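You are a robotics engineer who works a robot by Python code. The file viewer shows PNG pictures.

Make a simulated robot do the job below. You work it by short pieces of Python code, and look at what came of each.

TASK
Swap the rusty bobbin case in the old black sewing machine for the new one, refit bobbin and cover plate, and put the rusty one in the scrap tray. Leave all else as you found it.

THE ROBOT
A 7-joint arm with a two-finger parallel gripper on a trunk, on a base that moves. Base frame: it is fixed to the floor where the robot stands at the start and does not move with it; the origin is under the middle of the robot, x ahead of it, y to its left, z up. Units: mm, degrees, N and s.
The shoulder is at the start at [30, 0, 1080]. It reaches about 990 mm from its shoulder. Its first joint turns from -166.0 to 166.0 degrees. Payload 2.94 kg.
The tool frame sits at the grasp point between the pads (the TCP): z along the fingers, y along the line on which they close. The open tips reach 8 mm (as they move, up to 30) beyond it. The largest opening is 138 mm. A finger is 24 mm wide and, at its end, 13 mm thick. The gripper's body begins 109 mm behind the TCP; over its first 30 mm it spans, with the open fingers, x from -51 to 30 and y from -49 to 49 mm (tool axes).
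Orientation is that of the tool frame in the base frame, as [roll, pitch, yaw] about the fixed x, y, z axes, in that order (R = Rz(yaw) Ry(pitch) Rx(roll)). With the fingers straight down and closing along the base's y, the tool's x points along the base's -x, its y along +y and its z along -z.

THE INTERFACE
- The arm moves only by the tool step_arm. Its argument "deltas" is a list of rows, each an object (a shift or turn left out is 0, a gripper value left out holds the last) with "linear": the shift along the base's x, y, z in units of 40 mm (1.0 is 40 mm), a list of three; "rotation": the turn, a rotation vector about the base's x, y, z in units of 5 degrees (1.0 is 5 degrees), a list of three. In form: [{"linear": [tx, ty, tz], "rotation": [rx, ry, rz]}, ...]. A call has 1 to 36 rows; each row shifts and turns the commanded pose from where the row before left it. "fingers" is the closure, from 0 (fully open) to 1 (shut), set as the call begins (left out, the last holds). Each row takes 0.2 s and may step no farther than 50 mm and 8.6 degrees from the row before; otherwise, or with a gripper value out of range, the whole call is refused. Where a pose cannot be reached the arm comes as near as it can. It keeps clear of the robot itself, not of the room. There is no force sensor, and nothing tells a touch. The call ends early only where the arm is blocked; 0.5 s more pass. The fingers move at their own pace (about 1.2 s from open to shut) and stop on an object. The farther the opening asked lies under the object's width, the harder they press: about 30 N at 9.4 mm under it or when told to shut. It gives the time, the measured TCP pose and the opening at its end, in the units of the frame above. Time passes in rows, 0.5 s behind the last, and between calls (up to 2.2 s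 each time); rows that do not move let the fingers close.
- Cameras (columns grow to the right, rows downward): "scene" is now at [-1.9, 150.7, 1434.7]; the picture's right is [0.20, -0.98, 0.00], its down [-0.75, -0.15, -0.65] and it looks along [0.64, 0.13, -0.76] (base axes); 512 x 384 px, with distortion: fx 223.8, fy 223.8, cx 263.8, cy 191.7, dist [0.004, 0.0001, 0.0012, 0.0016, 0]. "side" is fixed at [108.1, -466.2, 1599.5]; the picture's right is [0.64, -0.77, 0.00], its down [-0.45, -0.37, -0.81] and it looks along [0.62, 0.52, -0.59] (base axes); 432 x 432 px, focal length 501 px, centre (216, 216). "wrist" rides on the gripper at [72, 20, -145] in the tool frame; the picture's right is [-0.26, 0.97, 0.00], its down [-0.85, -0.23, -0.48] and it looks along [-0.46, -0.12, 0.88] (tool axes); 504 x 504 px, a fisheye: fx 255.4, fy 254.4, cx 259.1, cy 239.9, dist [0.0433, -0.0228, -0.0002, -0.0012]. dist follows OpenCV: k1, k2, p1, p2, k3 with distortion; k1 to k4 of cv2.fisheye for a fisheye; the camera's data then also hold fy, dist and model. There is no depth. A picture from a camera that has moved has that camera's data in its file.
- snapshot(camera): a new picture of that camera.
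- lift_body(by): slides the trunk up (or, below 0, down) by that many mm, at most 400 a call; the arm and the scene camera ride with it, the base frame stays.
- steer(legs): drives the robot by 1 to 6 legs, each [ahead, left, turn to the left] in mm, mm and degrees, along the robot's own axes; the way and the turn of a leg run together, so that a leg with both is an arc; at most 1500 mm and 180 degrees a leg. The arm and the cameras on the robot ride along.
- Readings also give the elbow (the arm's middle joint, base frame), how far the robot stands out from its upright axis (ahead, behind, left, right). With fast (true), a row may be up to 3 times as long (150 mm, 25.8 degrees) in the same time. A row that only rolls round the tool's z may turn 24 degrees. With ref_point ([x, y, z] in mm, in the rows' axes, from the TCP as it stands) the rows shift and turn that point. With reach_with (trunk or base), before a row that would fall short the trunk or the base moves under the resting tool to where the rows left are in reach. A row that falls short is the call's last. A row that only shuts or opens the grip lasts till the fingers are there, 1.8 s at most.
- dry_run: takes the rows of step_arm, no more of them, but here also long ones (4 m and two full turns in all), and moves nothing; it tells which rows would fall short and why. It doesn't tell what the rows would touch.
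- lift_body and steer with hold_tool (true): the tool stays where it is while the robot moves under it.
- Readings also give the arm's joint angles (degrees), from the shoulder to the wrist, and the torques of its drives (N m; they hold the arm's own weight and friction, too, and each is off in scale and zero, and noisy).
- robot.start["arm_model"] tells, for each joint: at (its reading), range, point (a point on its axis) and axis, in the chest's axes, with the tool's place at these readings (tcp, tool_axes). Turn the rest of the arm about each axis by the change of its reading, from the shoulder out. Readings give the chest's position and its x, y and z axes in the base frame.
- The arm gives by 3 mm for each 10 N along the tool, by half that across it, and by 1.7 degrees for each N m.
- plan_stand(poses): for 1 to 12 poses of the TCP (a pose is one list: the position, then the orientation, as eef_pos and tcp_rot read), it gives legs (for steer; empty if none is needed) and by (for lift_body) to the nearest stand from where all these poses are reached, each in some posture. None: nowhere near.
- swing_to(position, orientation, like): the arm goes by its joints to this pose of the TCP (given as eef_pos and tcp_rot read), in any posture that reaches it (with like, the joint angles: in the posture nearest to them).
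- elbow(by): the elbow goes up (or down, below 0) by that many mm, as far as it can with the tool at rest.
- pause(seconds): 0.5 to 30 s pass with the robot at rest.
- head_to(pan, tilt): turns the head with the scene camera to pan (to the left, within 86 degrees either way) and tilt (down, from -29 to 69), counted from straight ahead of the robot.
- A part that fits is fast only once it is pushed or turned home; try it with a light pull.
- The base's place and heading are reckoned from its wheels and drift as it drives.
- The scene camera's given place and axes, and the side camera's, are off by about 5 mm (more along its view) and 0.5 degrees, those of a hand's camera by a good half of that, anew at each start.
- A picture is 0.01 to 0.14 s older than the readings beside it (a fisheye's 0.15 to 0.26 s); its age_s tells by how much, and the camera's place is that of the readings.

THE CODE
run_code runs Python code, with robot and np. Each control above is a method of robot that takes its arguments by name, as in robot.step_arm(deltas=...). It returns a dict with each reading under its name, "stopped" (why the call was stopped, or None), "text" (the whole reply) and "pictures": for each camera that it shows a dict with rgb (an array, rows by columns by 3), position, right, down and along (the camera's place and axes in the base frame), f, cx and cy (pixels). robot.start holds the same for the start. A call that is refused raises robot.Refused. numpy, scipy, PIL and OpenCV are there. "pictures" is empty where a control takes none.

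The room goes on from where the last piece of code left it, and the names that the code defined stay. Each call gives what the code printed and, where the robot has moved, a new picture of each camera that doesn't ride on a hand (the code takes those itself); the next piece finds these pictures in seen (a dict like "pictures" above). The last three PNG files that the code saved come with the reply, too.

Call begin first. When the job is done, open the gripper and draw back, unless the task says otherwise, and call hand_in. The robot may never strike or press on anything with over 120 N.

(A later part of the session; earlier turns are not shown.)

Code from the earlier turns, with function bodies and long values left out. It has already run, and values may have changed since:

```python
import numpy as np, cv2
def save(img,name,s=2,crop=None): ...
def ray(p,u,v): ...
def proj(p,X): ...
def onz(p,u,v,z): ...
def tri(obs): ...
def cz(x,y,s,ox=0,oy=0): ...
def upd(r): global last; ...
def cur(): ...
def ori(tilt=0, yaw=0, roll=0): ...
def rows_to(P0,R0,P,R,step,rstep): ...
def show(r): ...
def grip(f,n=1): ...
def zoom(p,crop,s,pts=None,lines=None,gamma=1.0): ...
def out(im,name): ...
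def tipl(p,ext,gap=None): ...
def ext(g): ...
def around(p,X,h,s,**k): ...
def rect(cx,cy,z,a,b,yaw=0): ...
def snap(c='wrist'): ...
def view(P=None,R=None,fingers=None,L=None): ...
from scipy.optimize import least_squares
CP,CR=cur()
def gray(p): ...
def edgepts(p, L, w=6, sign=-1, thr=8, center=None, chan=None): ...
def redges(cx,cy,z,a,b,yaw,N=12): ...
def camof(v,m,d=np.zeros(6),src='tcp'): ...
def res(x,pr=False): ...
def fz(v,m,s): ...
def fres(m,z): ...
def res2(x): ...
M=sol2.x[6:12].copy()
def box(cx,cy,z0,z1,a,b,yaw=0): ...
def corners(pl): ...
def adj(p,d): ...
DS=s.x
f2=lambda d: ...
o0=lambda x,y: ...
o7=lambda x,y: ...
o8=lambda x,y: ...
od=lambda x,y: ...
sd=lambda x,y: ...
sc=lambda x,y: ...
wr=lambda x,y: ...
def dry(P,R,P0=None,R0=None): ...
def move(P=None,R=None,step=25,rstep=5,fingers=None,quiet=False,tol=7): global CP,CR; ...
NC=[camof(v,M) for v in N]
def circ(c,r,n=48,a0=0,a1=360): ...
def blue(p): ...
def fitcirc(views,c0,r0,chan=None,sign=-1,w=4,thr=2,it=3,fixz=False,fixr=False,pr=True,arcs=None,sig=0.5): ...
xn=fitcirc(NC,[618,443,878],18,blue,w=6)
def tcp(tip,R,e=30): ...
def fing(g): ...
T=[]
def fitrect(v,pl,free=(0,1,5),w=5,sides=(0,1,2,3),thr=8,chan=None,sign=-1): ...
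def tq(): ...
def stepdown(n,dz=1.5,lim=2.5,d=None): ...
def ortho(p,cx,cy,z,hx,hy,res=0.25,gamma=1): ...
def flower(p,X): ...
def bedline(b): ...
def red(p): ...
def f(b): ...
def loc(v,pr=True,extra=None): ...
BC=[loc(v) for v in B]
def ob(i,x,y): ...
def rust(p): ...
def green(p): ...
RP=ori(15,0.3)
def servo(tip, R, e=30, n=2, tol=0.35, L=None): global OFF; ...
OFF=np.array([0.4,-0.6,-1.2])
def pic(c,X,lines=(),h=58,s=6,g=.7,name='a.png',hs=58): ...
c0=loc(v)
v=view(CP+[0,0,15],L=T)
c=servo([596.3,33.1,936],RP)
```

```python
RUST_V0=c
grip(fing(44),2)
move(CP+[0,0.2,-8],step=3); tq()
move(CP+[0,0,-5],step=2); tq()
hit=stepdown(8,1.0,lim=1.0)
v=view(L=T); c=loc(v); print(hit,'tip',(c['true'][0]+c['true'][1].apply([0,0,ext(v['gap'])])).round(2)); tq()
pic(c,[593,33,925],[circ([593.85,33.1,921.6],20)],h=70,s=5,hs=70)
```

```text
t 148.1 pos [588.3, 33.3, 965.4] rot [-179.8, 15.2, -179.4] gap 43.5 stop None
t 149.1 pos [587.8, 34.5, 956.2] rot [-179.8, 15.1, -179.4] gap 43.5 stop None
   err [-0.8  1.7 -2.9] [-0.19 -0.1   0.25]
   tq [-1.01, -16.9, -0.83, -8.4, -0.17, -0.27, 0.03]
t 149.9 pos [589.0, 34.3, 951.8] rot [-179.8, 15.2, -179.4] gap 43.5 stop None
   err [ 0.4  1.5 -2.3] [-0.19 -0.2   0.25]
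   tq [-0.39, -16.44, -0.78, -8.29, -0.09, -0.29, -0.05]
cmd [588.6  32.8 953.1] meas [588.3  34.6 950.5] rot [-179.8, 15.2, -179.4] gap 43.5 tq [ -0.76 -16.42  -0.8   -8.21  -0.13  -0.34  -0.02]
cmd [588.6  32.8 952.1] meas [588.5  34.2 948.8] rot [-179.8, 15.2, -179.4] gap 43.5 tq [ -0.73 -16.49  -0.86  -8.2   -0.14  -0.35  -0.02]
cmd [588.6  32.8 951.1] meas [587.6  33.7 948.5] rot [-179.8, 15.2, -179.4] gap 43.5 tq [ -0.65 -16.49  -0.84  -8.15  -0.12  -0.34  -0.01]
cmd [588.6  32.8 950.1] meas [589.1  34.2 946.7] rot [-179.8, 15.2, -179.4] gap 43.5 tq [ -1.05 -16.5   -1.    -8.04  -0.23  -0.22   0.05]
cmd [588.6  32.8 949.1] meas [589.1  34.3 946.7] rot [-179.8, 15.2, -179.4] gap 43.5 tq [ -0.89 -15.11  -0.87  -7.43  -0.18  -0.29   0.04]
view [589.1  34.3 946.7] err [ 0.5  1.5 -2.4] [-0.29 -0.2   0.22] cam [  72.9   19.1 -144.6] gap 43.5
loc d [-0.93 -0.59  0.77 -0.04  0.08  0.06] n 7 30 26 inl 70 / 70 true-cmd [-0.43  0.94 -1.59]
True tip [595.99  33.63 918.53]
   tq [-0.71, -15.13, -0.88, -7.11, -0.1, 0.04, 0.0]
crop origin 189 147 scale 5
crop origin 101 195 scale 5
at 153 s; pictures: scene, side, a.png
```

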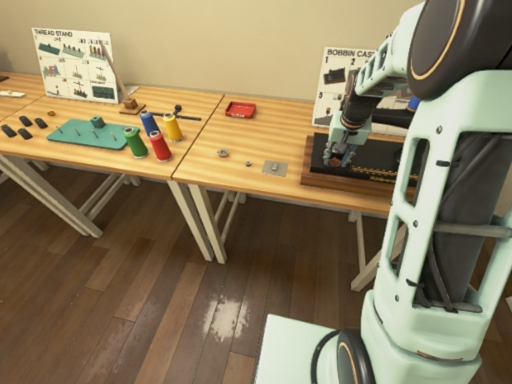

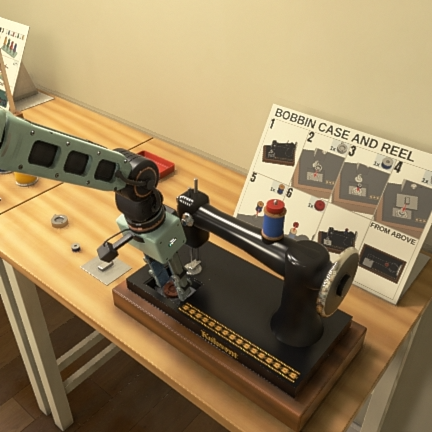

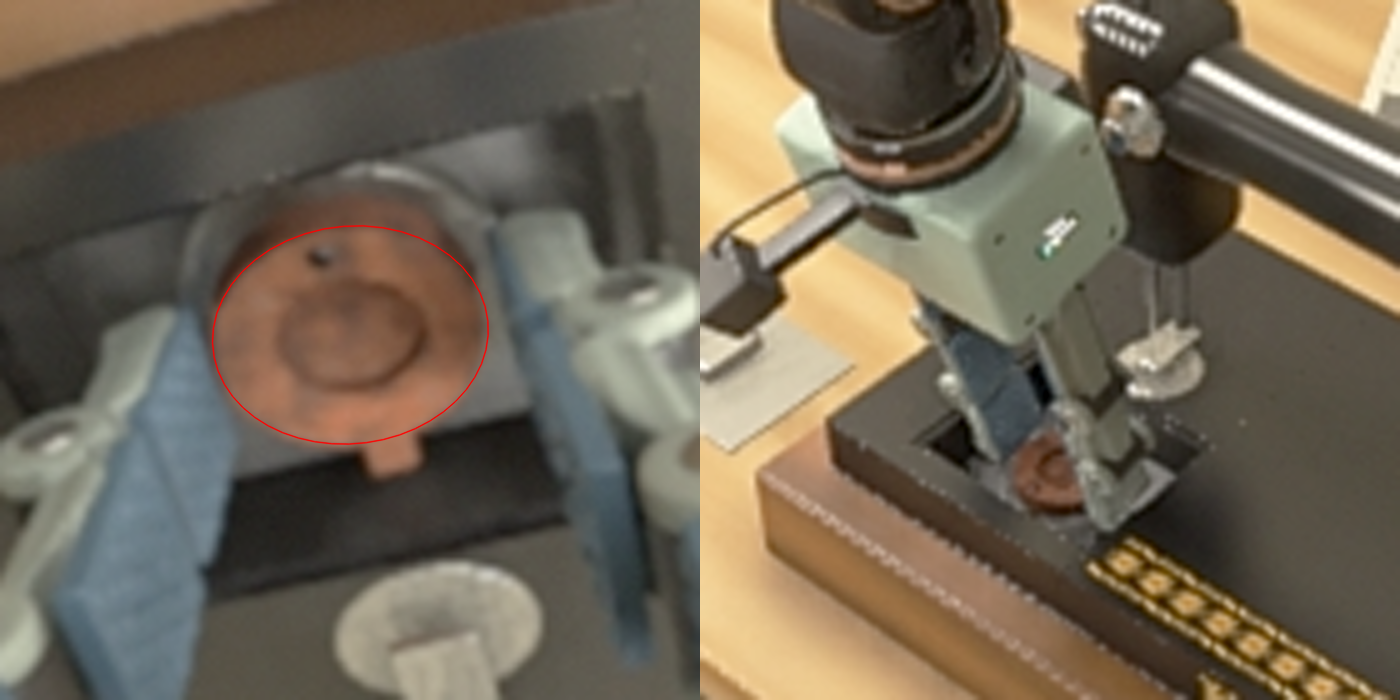

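```python
move(CP+[0,-0.5,1.0],step=3)
grip(fing(31),4); tq()
v=view(L=T); c0=loc(v); RUST_GRIP=c0; print('tip',(c0['true'][0]+c0['true'][1].apply([0,0,ext(v['gap'])])).round(2))
for dz in (1.5,1.5,2):
    move(CP+[0,0,dz],step=2); tq()
v=view(L=T); c=loc(v); print('tip',(c['true'][0]+c['true'][1].apply([0,0,ext(v['gap'])])).round(2))
out(np.hstack([around(c0,[593,33,925],58,6,gamma=.7),around(c,[593,33,925],58,6,gamma=.7)]),'a.png')
```

```text
t 153.8 pos [589.0, 34.3, 946.7] rot [-179.7, 15.2, -179.4] gap 43.5 stop None
   err [ 0.4  2.  -3.4] [-0.29 -0.2   0.22]
t 155.2 pos [588.8, 34.2, 947.1] rot [-179.8, 15.2, -179.4] gap 40.0 stop None
   tq [-1.05, -16.0, -0.8, -8.19, -0.11, -0.25, -0.02]
view [588.9  34.2 947.1] err [ 0.3  1.9 -3. ] [-0.19 -0.2   0.25] cam [  72.8   19.2 -144.6] gap 40.0
loc d [-0.95 -0.57  0.81 -0.07  0.11  0.02] n 7 30 26 inl 70 / 70 true-cmd [-0.65  1.35 -2.15]
tip [595.76  33.57 918.94]
t 156.8 pos [587.7, 33.8, 949.1] rot [-179.7, 15.1, -179.4] gap 40.0 stop None
   err [-0.9  1.5 -2.5] [-0.29 -0.1   0.22]
   tq [-1.1, -16.81, -1.1, -8.84, -0.24, -0.21, 0.03]
t 157.5 pos [587.9, 33.7, 949.6] rot [-179.8, 15.1, -179.4] gap 40.0 stop None
   err [-0.7  1.4 -3.5] [-0.19 -0.1   0.25]
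   tq [-1.08, -17.21, -1.16, -8.69, -0.26, -0.19, 0.04]
t 157.9 pos [588.0, 33.5, 952.0] rot [-179.7, 15.1, -179.4] gap 40.0 stop None
   err [-0.6  1.2 -3.1] [-0.29 -0.1   0.22]
   tq [-0.84, -16.94, -0.96, -8.79, -0.19, -0.25, 0.01]
view [588.2  33.5 951.9] err [-0.4  1.2 -3.2] [-0.29 -0.1   0.22] cam [  72.    19.2 -144.5] gap 40.0
loc d [-0.18 -0.13  0.01 -0.03  0.07  0.03] n 7 30 26 inl 70 / 70 true-cmd [-0.58  1.09 -3.16]
tip [595.81  33.29 922.93]
crop origin 201 159 scale 6
crop origin 201 155 scale 6
at 159 s; pictures: scene, side, a.png
```

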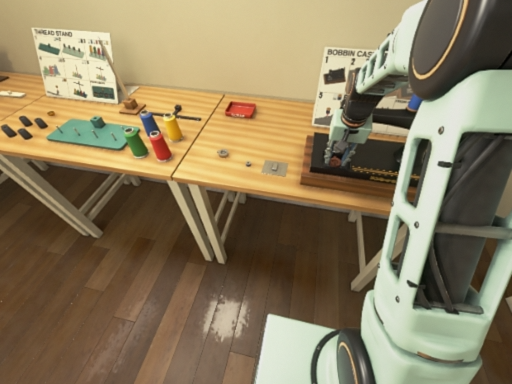

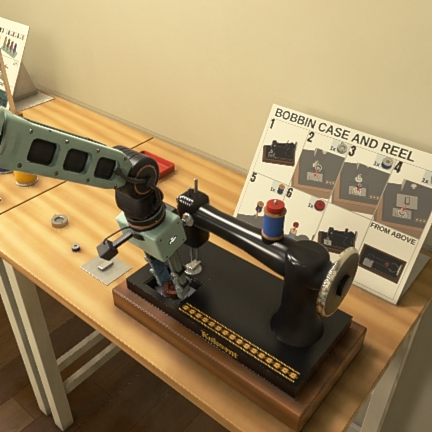

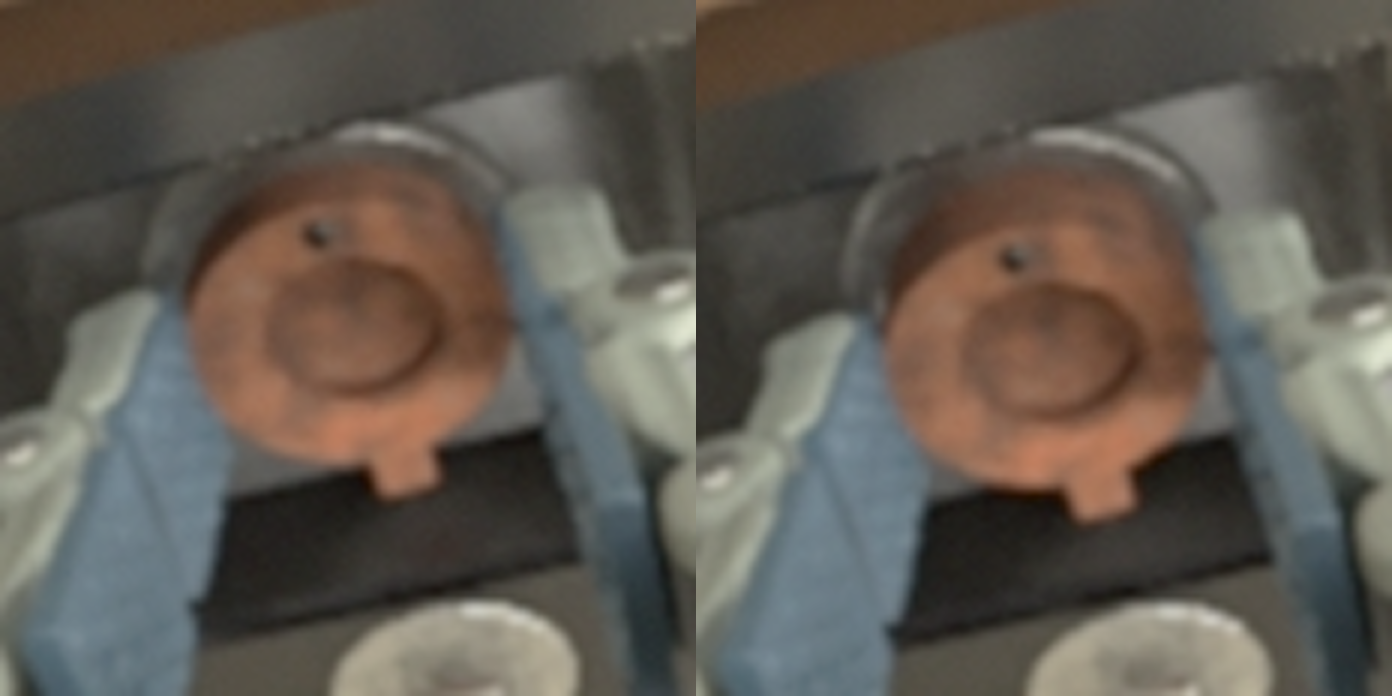

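```python
RUST_V1=c
for dz in (3,4):
    move(CP+[0,0,dz],step=2); tq()
move(CP+[-2,0,25],step=5)
v=view(CP+[-10,0,15],L=T); c=loc(v); RUST_V2=c
pic(c,[590,33,940],h=87,s=4,hs=58)
dry([680,290,900],RP)
```

```text
t 159.7 pos [587.8, 34.3, 955.3] rot [-179.7, 15.1, -179.4] gap 40.0 stop None
   err [-0.8  2.  -2.8] [-0.29 -0.1   0.22]
   tq [-0.77, -16.76, -0.96, -8.86, -0.2, -0.21, 0.01]
t 160.4 pos [587.6, 32.4, 959.0] rot [-179.7, 15.1, -179.4] gap 40.0 stop None
   err [-1.   0.1 -3.1] [-0.29 -0.1   0.22]
   tq [-0.9, -17.36, -0.92, -8.97, -0.2, -0.21, 0.03]
t 161.9 pos [587.1, 33.6, 986.7] rot [-179.7, 15.2, -179.4] gap 40.0 stop None
   err [ 0.5  1.3 -0.4] [-0.29 -0.2   0.22]
view [575.6  33.8 999.9] err [-1.   1.5 -2.2] [-0.29 -0.2   0.22] cam [  71.6   20.1 -143.8] gap 40.0
loc d [ 0.59  0.08  0.16 -0.02  0.05  0.02] n 7 21 26 inl 60 / 61 true-cmd [-0.41  1.61 -2.  ]
crop origin 171 111 scale 4
crop origin 112 201 scale 6
every row is in reach
at 163 s; pictures: scene, side, a.png
```

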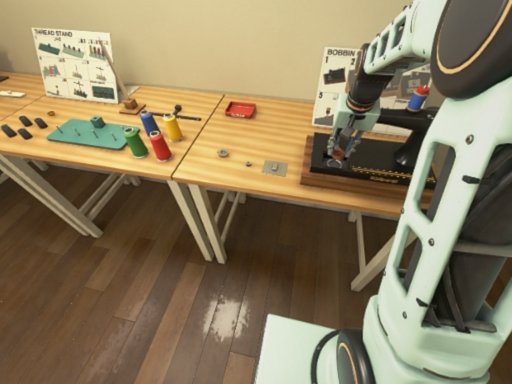

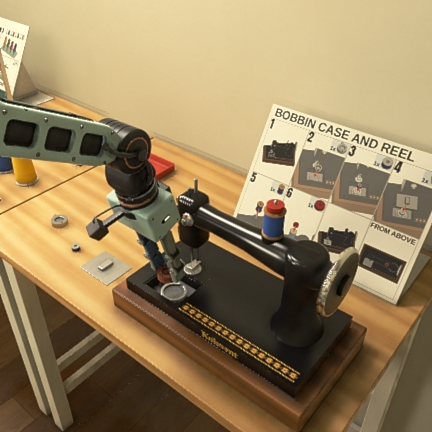

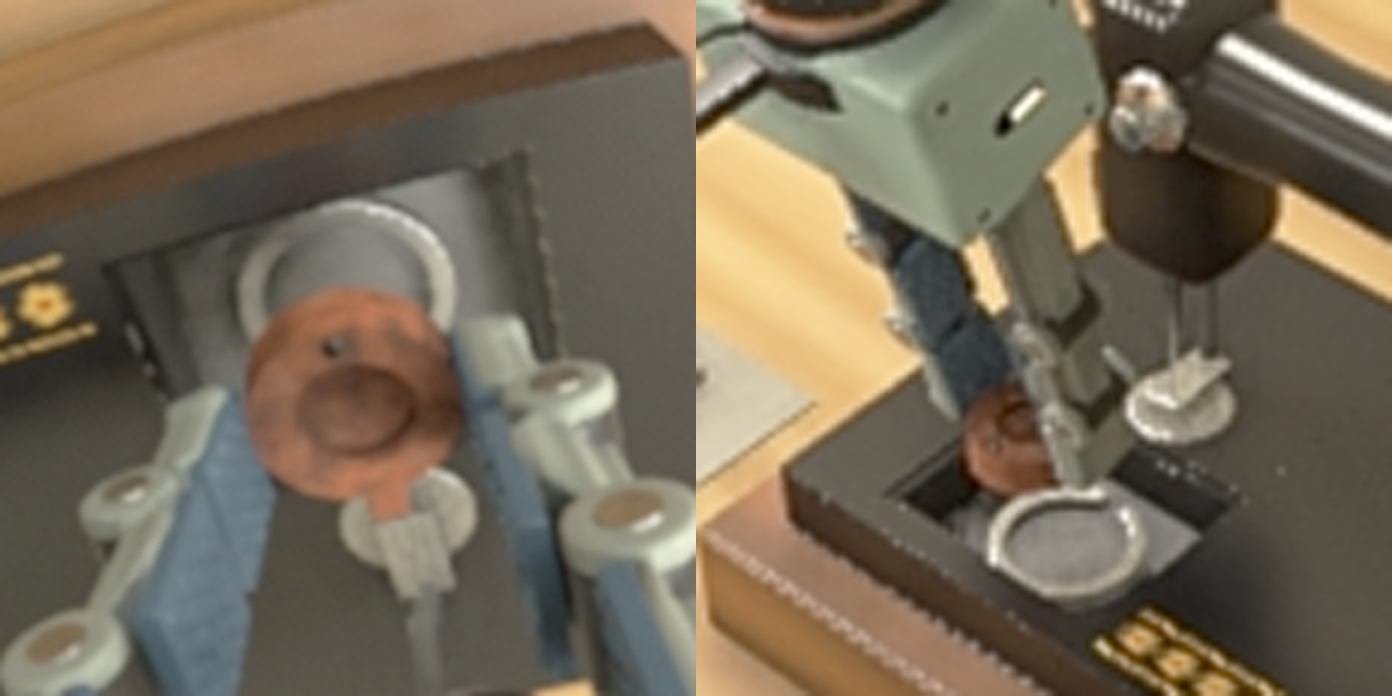

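```python
move([560,33,1010],step=10)
move([560,290,1010],step=15)
move([680,300,960],step=15)
move([680,300,906],step=10); upd(robot.pause(seconds=0.5)); tq()
hit=stepdown(14,1.0,lim=1.0)
print(hit)
assert hit
move(CP+[0,0,1],step=3); RUST_TAB_CMD=CP.copy()
grip(fing(52),3)
move(CP+[0,0,15],step=5)
v=view(CP+[0,0,20],L=T); c=camof(v,M); out(around(c,[685,300,872],58,6),'b.png')
move([560,290,1020],fingers=0.25)
move([560,33,1020])
B2=[]
view([584,33,985],ori(15),L=B2)
view([560,33,1020],ori(5),L=B2)
view([560,70,1000],ori(15,-25),L=B2)
view([560,-5,1000],ori(15,25),L=B2)
B2C=[loc(v) for v in B2]
ims=[around(v,[596,33,914],43,8,gamma=.7) for v in B2C]
out(np.vstack([np.hstack(ims[i:i+2]) for i in (0,2)]),'a.png')
```

```text
t 164.2 pos [560.0, 35.4, 1007.9] rot [-179.7, 15.2, -179.4] gap 40.0 stop None
   err [ 0.   2.4 -2.1] [-0.29 -0.2   0.22]
t 168.2 pos [560.3, 291.8, 1007.5] rot [-179.7, 15.2, -179.4] gap 40.0 stop None
   err [ 0.3  1.8 -2.5] [-0.29 -0.2   0.22]
t 170.4 pos [680.0, 302.0, 956.2] rot [-179.8, 15.2, -179.4] gap 40.0 stop None
   err [ 0.   2.  -3.8] [-0.19 -0.2   0.25]
t 172.1 pos [679.6, 301.2, 902.0] rot [-179.8, 15.3, -179.4] gap 40.0 stop None
   err [-0.4  1.2 -4. ] [-0.19 -0.3   0.25]
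   tq [-0.71, -24.51, -0.97, -9.28, -0.37, -0.23, -0.01]
cmd [680. 300. 905.] meas [677.9 301.2 901.4] rot [-179.7, 15.3, -179.4] gap 40.0 tq [ -0.82 -24.46  -1.03  -9.17  -0.35  -0.25   0.01]
cmd [680. 300. 904.] meas [678.7 301.  900.3] rot [-179.7, 15.3, -179.4] gap 40.0 tq [ -0.82 -24.58  -1.03  -9.14  -0.38  -0.27   0.  ]
cmd [680. 300. 903.] meas [678.8 301.6 900.2] rot [-179.8, 15.3, -179.4] gap 40.0 tq [ -0.98 -24.73  -0.91  -8.92  -0.37  -0.26   0.02]
cmd [680. 300. 902.] meas [680.3 301.8 897.9] rot [-179.7, 15.3, -179.4] gap 40.0 tq [ -0.75 -24.42  -1.02  -9.08  -0.36  -0.26   0.01]
cmd [680. 300. 901.] meas [680.3 301.8 897.9] rot [-179.8, 15.3, -179.4] gap 40.0 tq [ -0.54 -22.89  -0.72  -8.49  -0.26  -0.35  -0.04]
True
t 175.5 pos [680.3, 301.7, 897.8] rot [-179.8, 15.3, -179.5] gap 40.0 stop None
   err [ 0.3  1.7 -4.2] [-0.19 -0.3   0.15]
t 176.5 pos [680.2, 301.7, 897.9] rot [-179.8, 15.3, -179.5] gap 51.7 stop None
t 177.5 pos [679.3, 301.8, 914.4] rot [-179.8, 15.3, -179.5] gap 51.7 stop None
   err [-0.7  1.8 -2.6] [-0.19 -0.3   0.15]
view [679.8 300.9 934.5] err [-0.2  0.9 -2.5] [-0.19 -0.3   0.15] cam [  72.5   20.  -144.9] gap 51.7
crop origin 197 130 scale 6
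t 180.6 pos [560.0, 290.4, 1016.1] rot [-180.0, 15.6, -179.4] gap 102.9 stop None
   err [ 0.   0.4 -3.9] [ 0.  -0.6  0.3]
t 183.2 pos [559.6, 34.2, 1017.3] rot [-179.9, 15.4, -179.5] gap 102.9 stop None
   err [-0.4  1.2 -2.7] [-0.09 -0.4   0.17]
view [582.7  33.8 982.2] err [-1.3  0.8 -2.8] [-0.1  -0.3   0.07] cam [  72.    20.  -143.7] gap 102.9
view [ 559.9   34.7 1017.6] err [-0.1  1.7 -2.4] [ 0.1  -0.2   0.11] cam [  72.6   17.8 -143.5] gap 102.9
view [559.6  72.  996.4] err [-0.4  2.  -3.6] [-0.04 -0.09 -0.2 ] cam [  71.    18.8 -146. ] gap 102.9
view [559.9  -4.3 997. ] err [-0.1  0.7 -3. ] [ 0.08 -0.4  -0.03] cam [  73.6   18.9 -144.7] gap 102.9
loc d [ 0.43  0.09 -0.07  0.03 -0.02  0.05] n 7 30 12 inl 56 / 56 true-cmd [-0.87  0.89 -2.87]
loc d [ 0.39 -0.59  0.47 -0.   -0.01  0.  ] n 7 30 13 inl 57 / 57 true-cmd [ 0.29  1.11 -1.93]
loc d [ 0.26 -0.53  1.22  0.01 -0.01 -0.02] n 0 30 9 inl 39 / 39 true-cmd [-0.14  1.47 -2.38]
loc d [-0.5  -0.2   0.62 -0.03 -0.03  0.04] n 7 30 15 inl 59 / 59 true-cmd [-0.6   0.5  -2.38]
crop origin 214 149 scale 8
crop origin 222 165 scale 8
crop origin 205 174 scale 8
crop origin 241 164 scale 8
at 192 s; pictures: scene, side, b.png, a.png
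```

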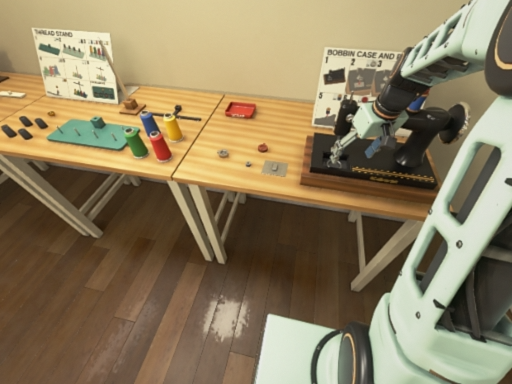

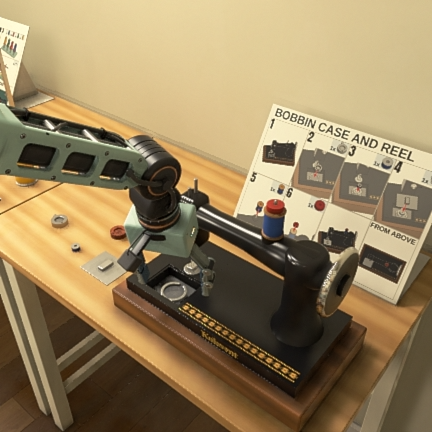

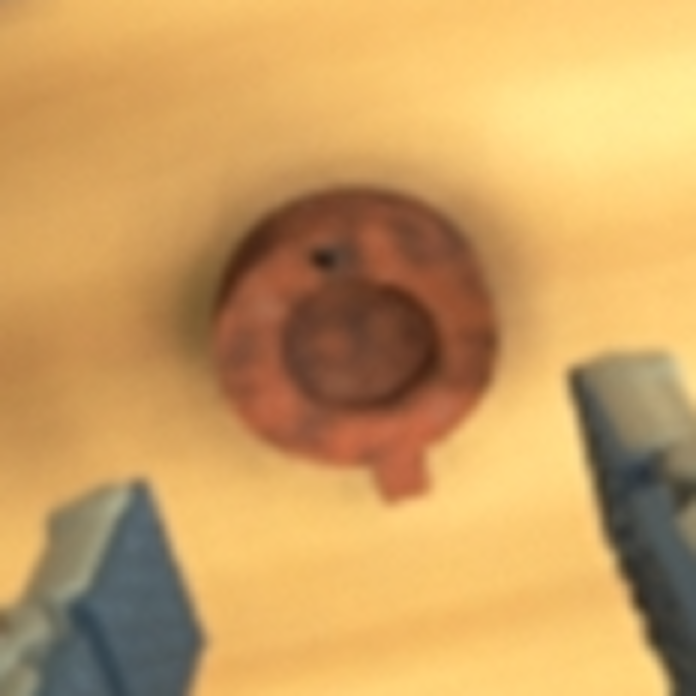

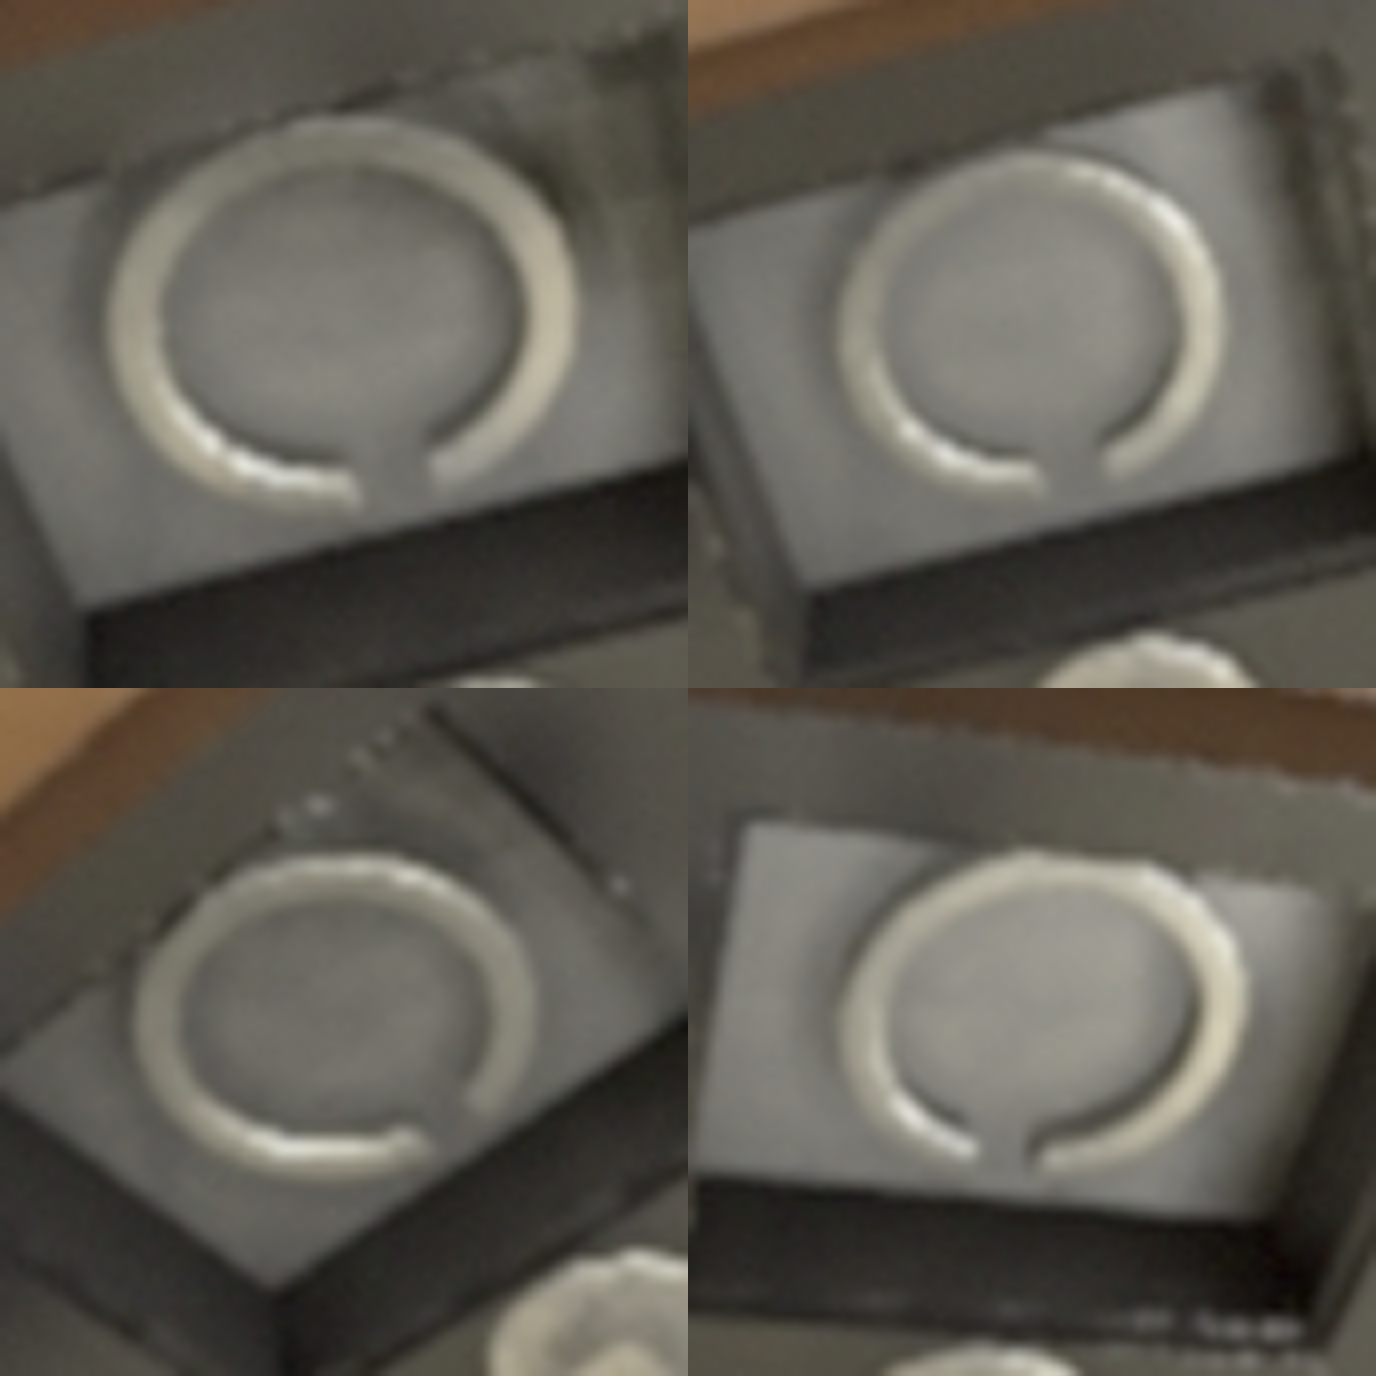

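```python
xi=fitcirc(B2C,[593.85,33.1,914.5],20.7,sign=1,w=2.5,thr=2,sig=0.1,arcs=[(20,340)]*4)
xo=fitcirc(B2C,[593.85,33.1,914.5],25.5,sign=-1,w=2.5,thr=2,sig=0.1,arcs=[(20,340)]*4)
def grid(im,res,hx,hy,step=5):
    im=im.copy(); 
    cv2.line(im,(int(hy/res),0),(int(hy/res),im.shape[0]),(0,255,0),1); cv2.line(im,(0,int(hx/res)),(im.shape[1],int(hx/res)),(0,255,0),1)
    return im
ims=[grid(ortho(v,593.85,33.1,914.5,35,35,0.14,.8),.14,35,35) for v in (B2C[0],B2C[1],B2C[3])]
ims2=[grid(ortho(v,593.85,33.1,921.6,35,35,0.14,.8),.14,35,35) for v in (BC[0],RUST_V0,RUST_GRIP)]
out(np.vstack([np.hstack(ims),np.hstack(ims2)]),'a.png')
RN=ori(15,77.5)
move([540,33,1030],RP); move([560,300,1030]); 
dry(tcp([623,446.5,905],RN),RN)
```

```text
circle [593.82  33.47 913.27  20.19] n [48, 48, 48, 48] med 0.4 [[0.2, -0.2, 0.0], [-0.3, 0.1, -0.0], [0.0, 0.0, -0.0], [0.0, 0.0, 0.0]]
circle [593.54  33.53 913.78  25.03] n [45, 48, 48, 47] med 0.53 [[0.0, -0.2, 0.1], [-0.1, 0.0, -0.0], [-0.0, 0.1, -0.0], [0.0, 0.0, 0.0]]
t 193.6 pos [538.2, 34.7, 1028.3] rot [-179.9, 15.4, -179.7] gap 102.9 stop None
   err [-1.8  1.7 -1.7] [-0.09 -0.4  -0.03]
t 196.2 pos [557.4, 301.8, 1027.8] rot [-179.8, 15.1, -179.6] gap 102.9 stop None
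   err [-2.6  1.8 -2.2] [-0.19 -0.1   0.05]
every row is in reach
at 196 s; pictures: scene, side, a.png
```

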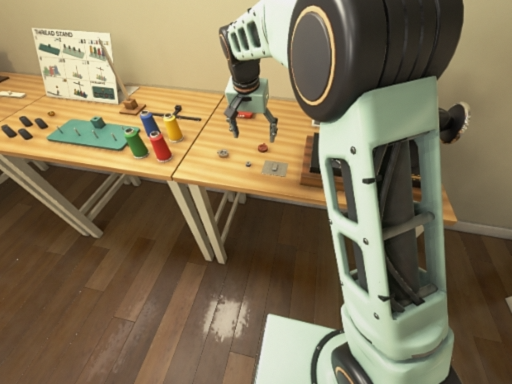

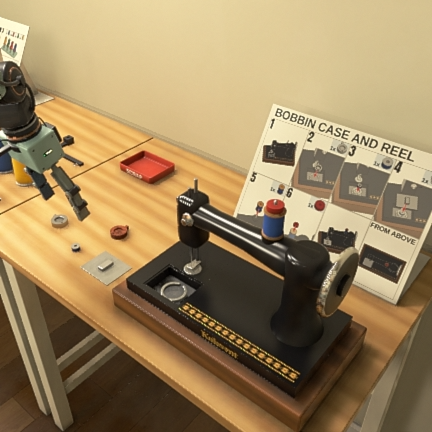

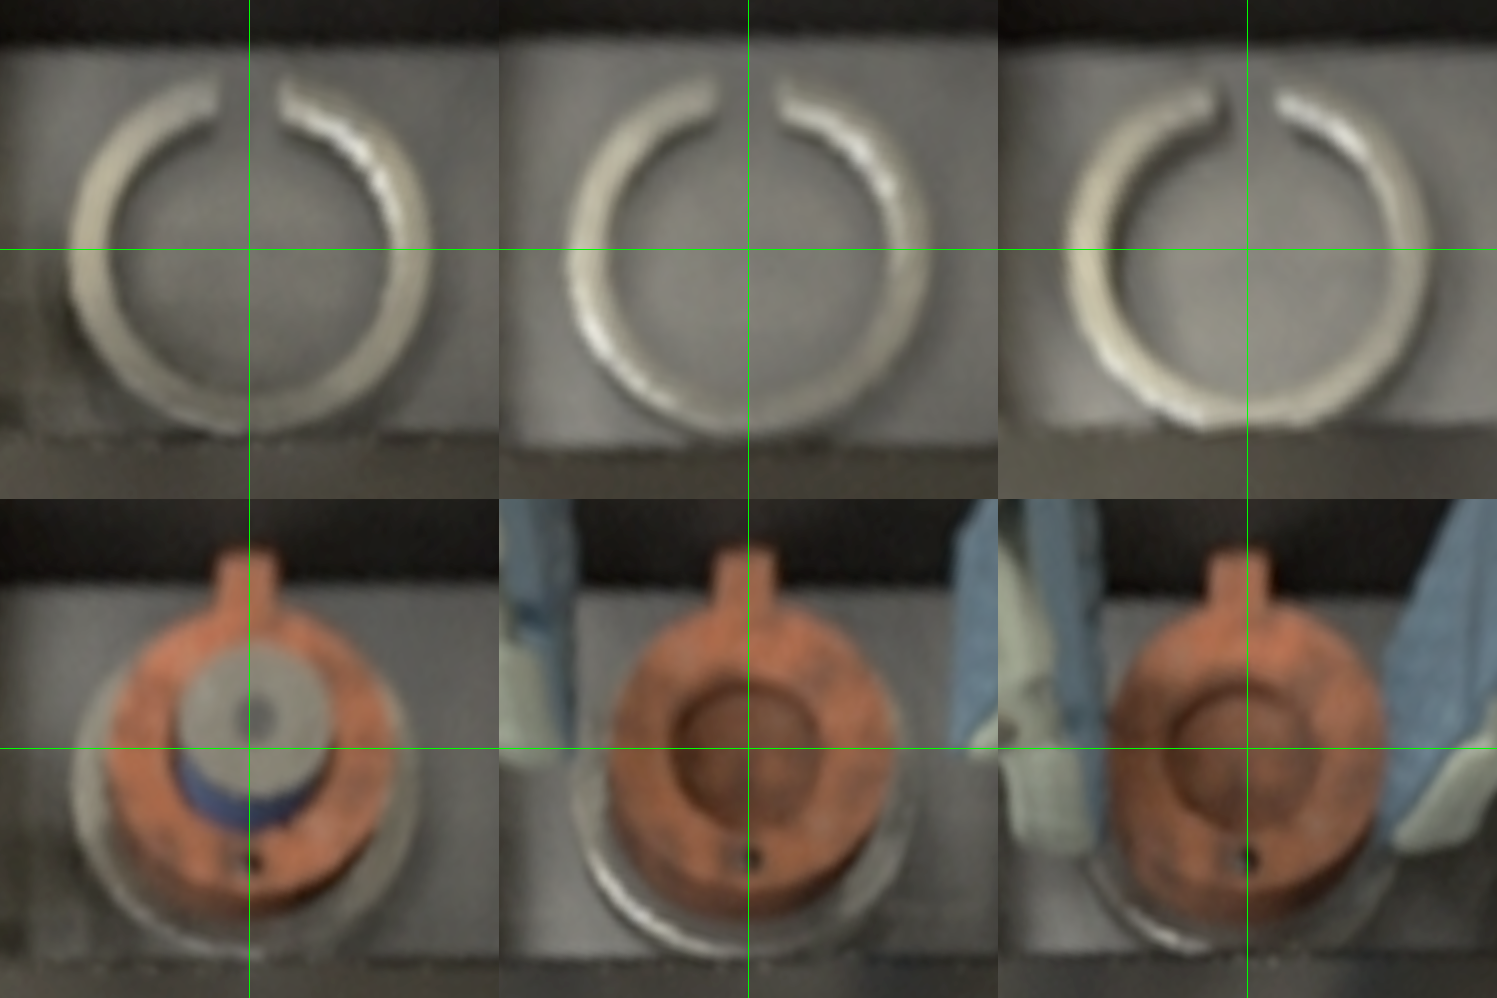

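```python
move([600,420,980],RN,fingers=fing(50))
v=view(tcp([623,446.5,890],RN),RN,L=T); c=camof(v,M)
def lugangle(c,X,chan,a0,pr=True):
    # both flanks of the lug on its top face, about the centre X
    out_=[]
    def flank(a,s,wd): 
        u=np.array([np.cos(np.radians(a)),np.sin(np.radians(a)),0]); n=np.array([-u[1],u[0],0])
        return X+np.linspace(22,26.5,8)[:,None]*u+s*wd*n, X+24*u
    a=a0; wd=4
    for it in range(3):
        EE=[edgepts(c,flank(a,s,wd)[0],3 if it==0 else 2,-1,1.5,flank(a,s,wd)[1],chan) for s in(-1,1)]
        def f(x): return np.array([(q[j]-pt)@n for s,e in zip((-1,1),EE) for q in [proj(c,flank(x[0],s,x[1])[0])] for j,pt,n in e])
        s_=least_squares(f,[a,wd]); a,wd=s_.x
    if pr: print('lug',round(a,2),'halfwidth',round(wd,2),[len(e) for e in EE])
    return a
x1=fitcirc([c],[622.4,444.1,872],19.8,blue,w=5,fixr=True,sig=0.001)
x2=fitcirc([c],[622.4,444.1,872],19.8,blue,w=5,fixz=True,sig=0.001)
a=lugangle(c,x2[:3],blue(c),77.5)
def rotim(c,X,a,h=35,res=0.1,g=1):
    u=np.array([np.cos(np.radians(a)),np.sin(np.radians(a)),0]); n=np.array([-u[1],u[0],0])
    s=h-np.arange(int(2*h/res))*res; A,B_=np.meshgrid(s,s,indexing='ij')
    q=proj(c,np.array(X)+A.reshape(-1,1)*u+B_.reshape(-1,1)*n).astype(np.float32)
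    im=cv2.remap(c['rgb'],q[:,0].reshape(A.shape),q[:,1].reshape(A.shape),cv2.INTER_CUBIC)
    im=(255*(im/255.)**g).astype(np.uint8); k=int(round(h/res))
    for y in (-4,4): cv2.line(im,(k+int(y/res),k-int(31/res)),(k+int(y/res),k-int(17/res)),(0,255,0),1)
    cv2.circle(im,(k,k),int(20/res),(0,255,0),1,cv2.LINE_AA); cv2.line(im,(k,k),(k,k+int(22/res)),(0,255,0),1)
    return im
out(np.hstack([rotim(c,x2[:3],a),around(c,x2[:3],70,5)]),'a.png')
```

```text
t 199.8 pos [598.7, 421.1, 976.3] rot [-179.9, 15.1, -102.2] gap 50.0 stop None
   err [-1.3  1.1 -3.7] [ 0.08 -0.12  0.27]
view [620.7 441.8 916.4] err [-0.6  2.9 -2.6] [ 0.06 -0.21  0.15] cam [  73.1   19.5 -144.1] gap 50.0
circle [622.72 444.39 873.21  19.8 ] n [48] med 0.12 [[0.0, 0.0, 0.0]]
circle [623.04 445.15 872.    19.95] n [48] med 0.12 [[0.0, 0.0, -0.0]]
lug 78.94 halfwidth 3.42 [8, 8]
crop origin 185 129 scale 5
at 202 s; pictures: scene, side, a.png
```

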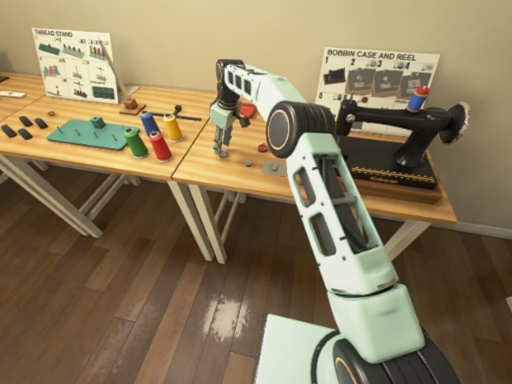

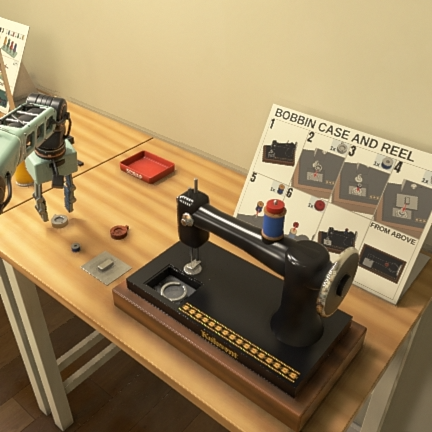

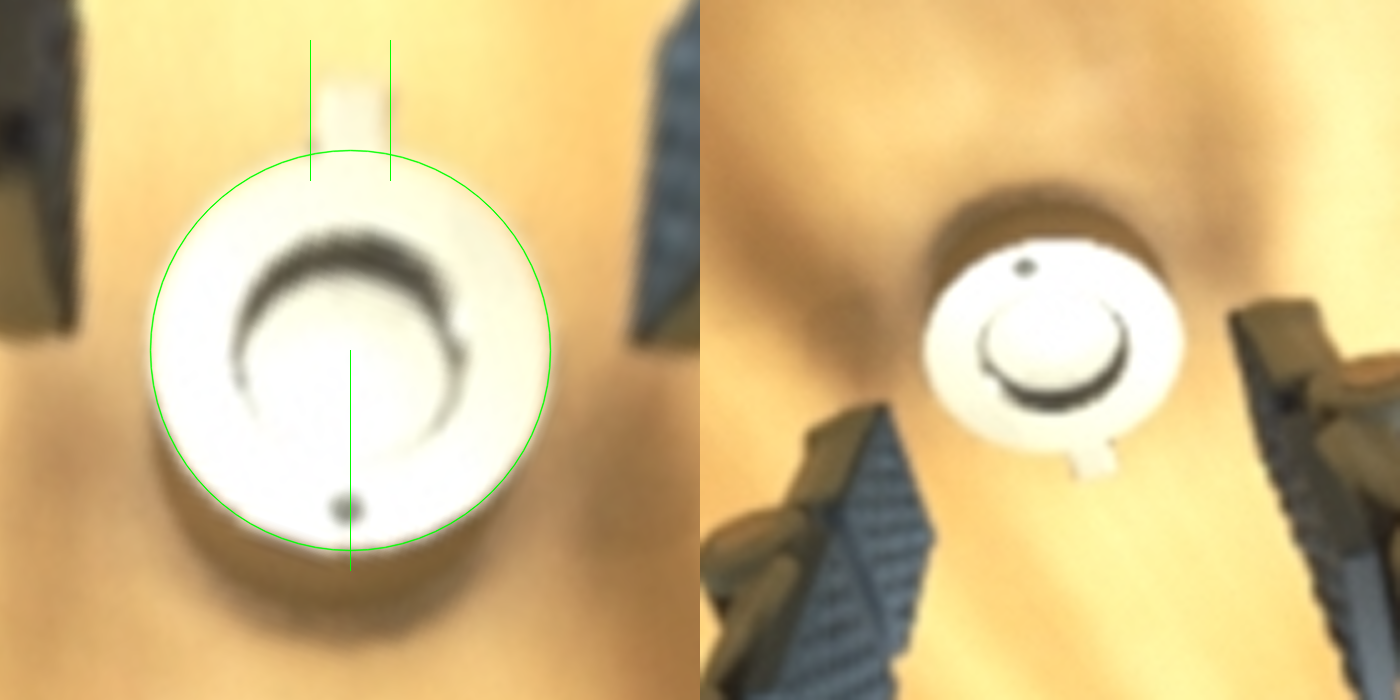

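```python
def dotpos(c,X,a0):
    u=np.array([np.cos(np.radians(a0)),np.sin(np.radians(a0)),0]); D=np.array(X)-16*u
    for it in range(3):
        im=ortho(c,D[0],D[1],D[2],3,3,0.1).astype(float).mean(2); s=3-np.arange(im.shape[0])*.1; A,B_=np.meshgrid(s,s,indexing='ij')
        m=np.hypot(A,B_)<2.6; bg=np.percentile(im[m],70); w=np.clip(bg-im-0.2*(bg-im[m].min()),0,None)*m
        D[:2]+=[(w*A).sum()/w.sum(),(w*B_).sum()/w.sum()]
    d=np.array(X)-D; a=np.degrees(np.arctan2(d[1],d[0])); print('dot angle',a.round(2),'r',np.hypot(*d[:2]).round(2)); return a
for i,n_ in enumerate(NC):
    X=xn[:3]+xn[4+3*i:7+3*i]; lugangle(n_,X,blue(n_),77.5); dotpos(n_,X,77.5)
dotpos(c,x2[:3],77.5)
out(np.hstack([rotim(NC[i],xn[:3]+xn[4+3*i:7+3*i],77.5,res=.14) for i in (0,1,2)]),'b.png')
u=np.array([np.cos(np.radians(77.5)),np.sin(np.radians(77.5)),0])
tipnow=v['tcp'][0]+v['tcp'][1].apply([0,0,30]); want=x2[:3]+2*u; print(tipnow,want)
dxy=want-tipnow; dxy[2]=0
move(CP+dxy+[0,0,-18],step=5); tq()
hit=stepdown(12,1.0,lim=1.0)
v=view(L=T); c=camof(v,M); tq()
x2=fitcirc([c],[622.4,444.1,872],19.8,blue,w=5,fixr=True,sig=0.001)
print(v['tcp'][0]+v['tcp'][1].apply([0,0,30]))
out(np.hstack([rotim(c,x2[:3],77.5),around(c,x2[:3],70,5)]),'a.png')
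```

```text
lug 82.52 halfwidth 3.98 [8, 8]
dot angle 78.17 r 16.07
lug 80.37 halfwidth 3.68 [8, 8]
dot angle 78.14 r 16.06
lug 82.64 halfwidth 3.29 [8, 8]
dot angle 78.03 r 15.84
lug 81.09 halfwidth 2.41 [8, 0]
dot angle 79.03 r 16.07
lug 83.73 halfwidth 4.0 [8, 8]
dot angle 78.91 r 16.21
dot angle 77.84 r 15.97
[622.46716691 449.41338835 887.43599753] [623.47497441 447.0979961  872.        ]
t 202.8 pos [622.7, 437.4, 898.6] rot [-179.9, 15.1, -102.3] gap 50.0 stop None
   err [ 0.4  0.8 -2.4] [ 0.08 -0.12  0.17]
   tq [-0.74, -25.85, 1.65, -9.0, 0.12, -0.18, -0.01]
cmd [622.3 436.6 900. ] meas [622.7 437.4 898.1] rot [-179.8, 15.1, -102.3] gap 50.0 tq [ -0.58 -25.21   1.66  -8.68   0.11  -0.22   0.  ]
cmd [622.3 436.6 899. ] meas [622.2 439.2 895.6] rot [-179.9, 15.1, -102.3] gap 50.0 tq [ -0.88 -25.59   1.49  -9.03   0.09  -0.17   0.02]
cmd [622.3 436.6 898. ] meas [622.1 438.8 895.1] rot [-179.9, 15.1, -102.3] gap 50.0 tq [ -0.5  -26.09   1.68  -8.53   0.1   -0.24  -0.02]
cmd [622.3 436.6 897. ] meas [621.2 438.6 895. ] rot [-179.8, 15.1, -102.3] gap 50.0 tq [ -0.73 -25.37   1.71  -8.7    0.14  -0.19  -0.02]
cmd [622.3 436.6 896. ] meas [622.6 439.  895.3] rot [-179.8, 15.1, -102.3] gap 50.0 tq [ -0.64 -25.42   1.68  -8.62   0.13  -0.17  -0.01]
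cmd [622.3 436.6 895. ] meas [622.2 438.4 891.9] rot [-179.8, 15.1, -102.3] gap 50.0 tq [ -0.73 -25.48   1.73  -8.65   0.12  -0.18  -0.01]
cmd [622.3 436.6 894. ] meas [623.1 438.1 891. ] rot [-179.8, 15.1, -102.3] gap 50.0 tq [ -0.59 -24.68   1.68  -8.84   0.11   0.04  -0.06]
cmd [622.3 436.6 893. ] meas [623.1 438.1 891. ] rot [-179.9, 15.1, -102.3] gap 50.0 tq [ -0.64 -23.49   1.52  -8.33   0.04  -0.08  -0.05]
view [623.1 438.  890.9] err [ 0.8  1.4 -2.1] [ 0.08 -0.12  0.17] cam [  72.6   19.7 -145. ] gap 50.0
   tq [-0.67, -23.61, 1.31, -7.43, -0.07, 0.23, -0.03]
circle [623.35 443.31 872.95  19.8 ] n [46] med 0.19 [[-0.0, 0.0, -0.0]]
[624.81601671 445.62457745 861.93586519]
crop origin 191 151 scale 5
at 208 s; pictures: scene, side, b.png, a.png
```

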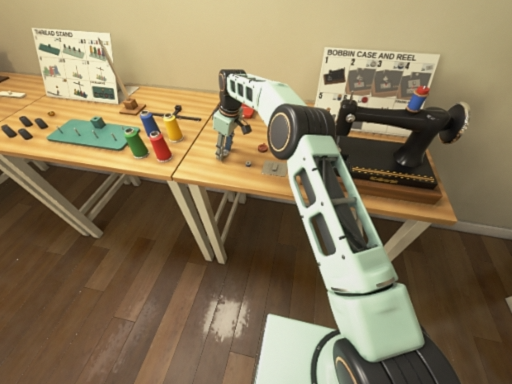

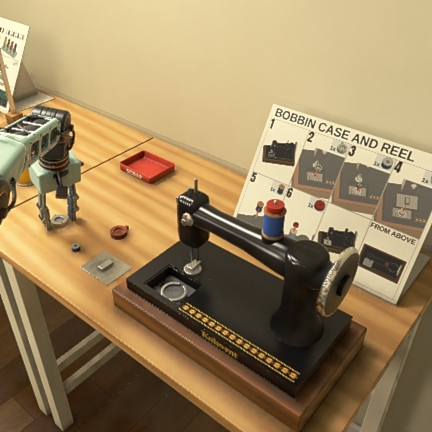

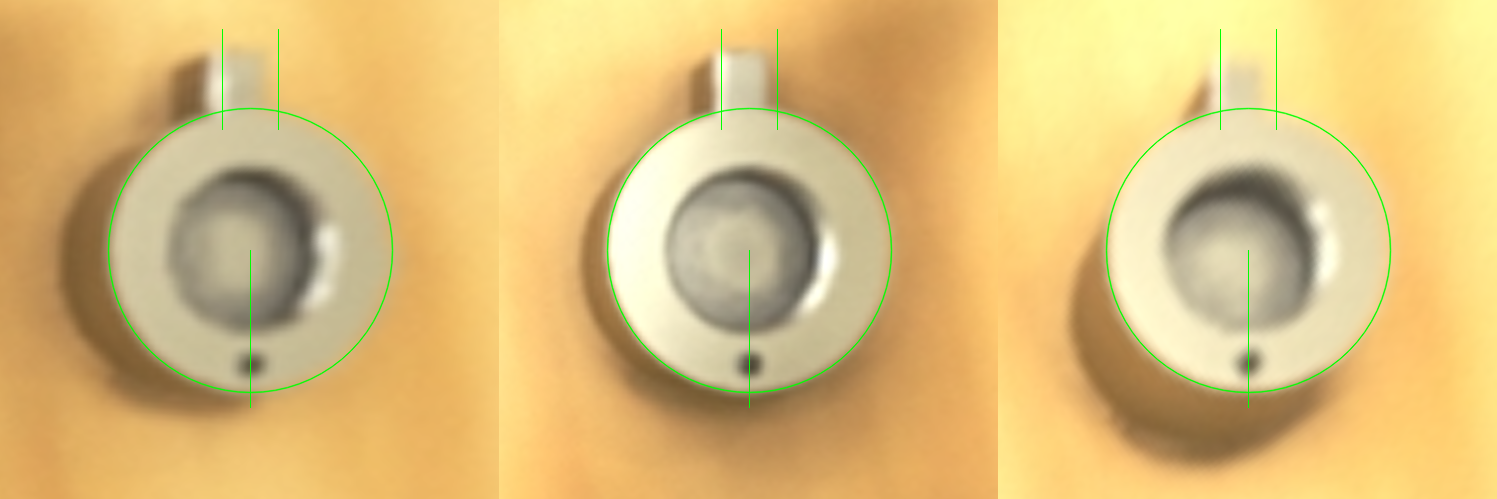

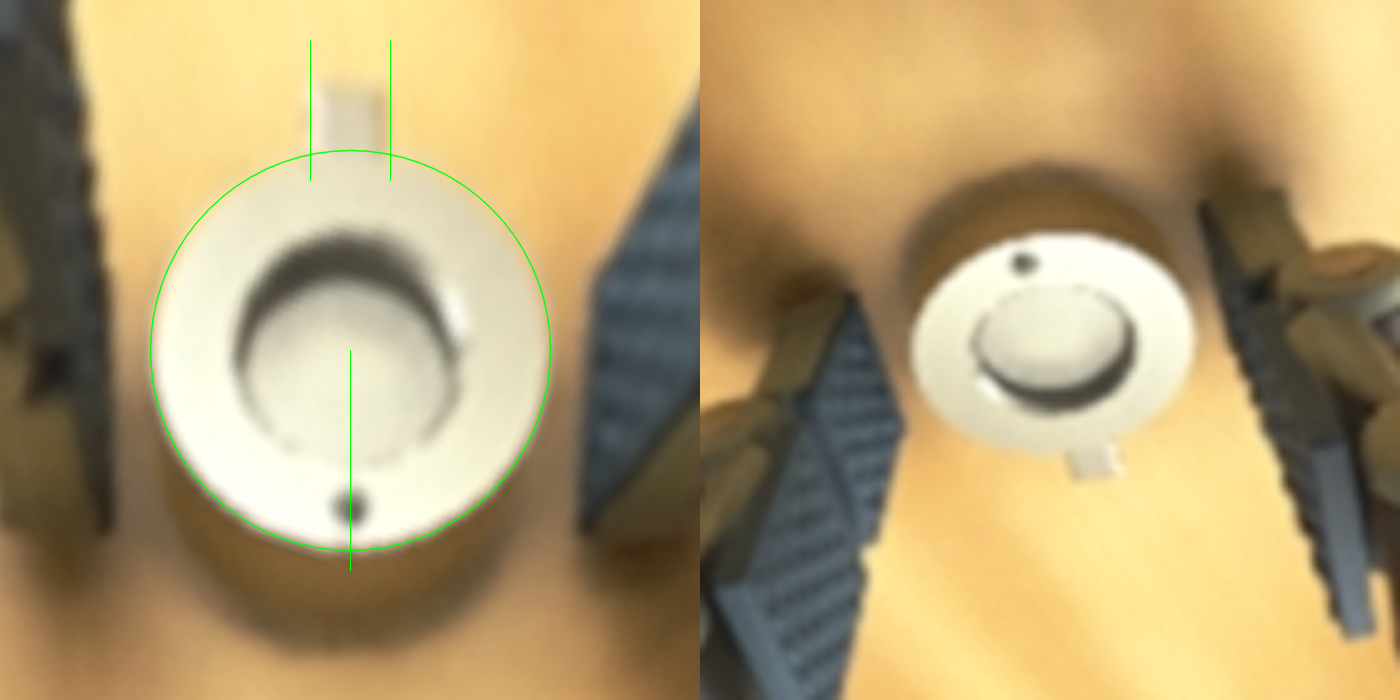

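```python
Pg,Rg=RUST_GRIP['true']
xrg=fitcirc([RUST_GRIP],[593.85,33.4,921.6],20,rust,w=3,fixz=True,sig=0.001,arcs=[(25,335)])
print('rusty in tool',Rg.inv().apply(xrg[:3]-Pg).round(2)); dotpos(RUST_GRIP,xrg[:3],0)
RN=ori(15,78.2)
move(CP+[0,0,12],RN,step=3)
v=view(CP+[-0.9,0.2,-2.8],L=T); c=camof(v,M)
x2=fitcirc([c],[622.4,444.1,872],20,blue,w=5,fixr=True,sig=0.001)
print('new in tool',v['tcp'][1].inv().apply(x2[:3]-v['tcp'][0]).round(2)); dotpos(c,x2[:3],78)
x2=fitcirc([c],[622.4,444.1,872.2],20,blue,w=5,fixz=True,sig=0.001)
print('new in tool',v['tcp'][1].inv().apply(x2[:3]-v['tcp'][0]).round(2))
out(np.hstack([zoom(RUST_GRIP,(200,160,320,280),6),zoom(c,(200,160,320,280),6)]),'a.png')
```

```text
circle [594.03  33.31 921.6   19.95] n [44] med 0.51 [[-0.0, 0.0, 0.0]]
rusty in tool [ 0.98 -0.26 26.98]
dot angle 1.62 r 15.49
t 209.0 pos [621.7, 438.0, 903.6] rot [-179.9, 15.0, -101.8] gap 50.0 stop None
   err [-0.6  1.4 -1.4] [-0.02 -0.09 -0.03]
view [620.8 437.4 899.8] err [-0.6  0.6 -2.4] [-0.02 -0.09 -0.03] cam [  72.1   20.2 -143.6] gap 50.0
circle [623.24 443.44 872.53  20.  ] n [47] med 0.17 [[-0.0, -0.0, 0.0]]
new in tool [ 0.87 -1.1  28.  ]
dot angle 77.87 r 15.91
circle [623.33 443.67 872.2   20.04] n [47] med 0.17 [[-0.0, -0.0, 0.0]]
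new in tool [ 0.71 -1.14 28.39]
at 210 s; pictures: scene, side, a.png
```

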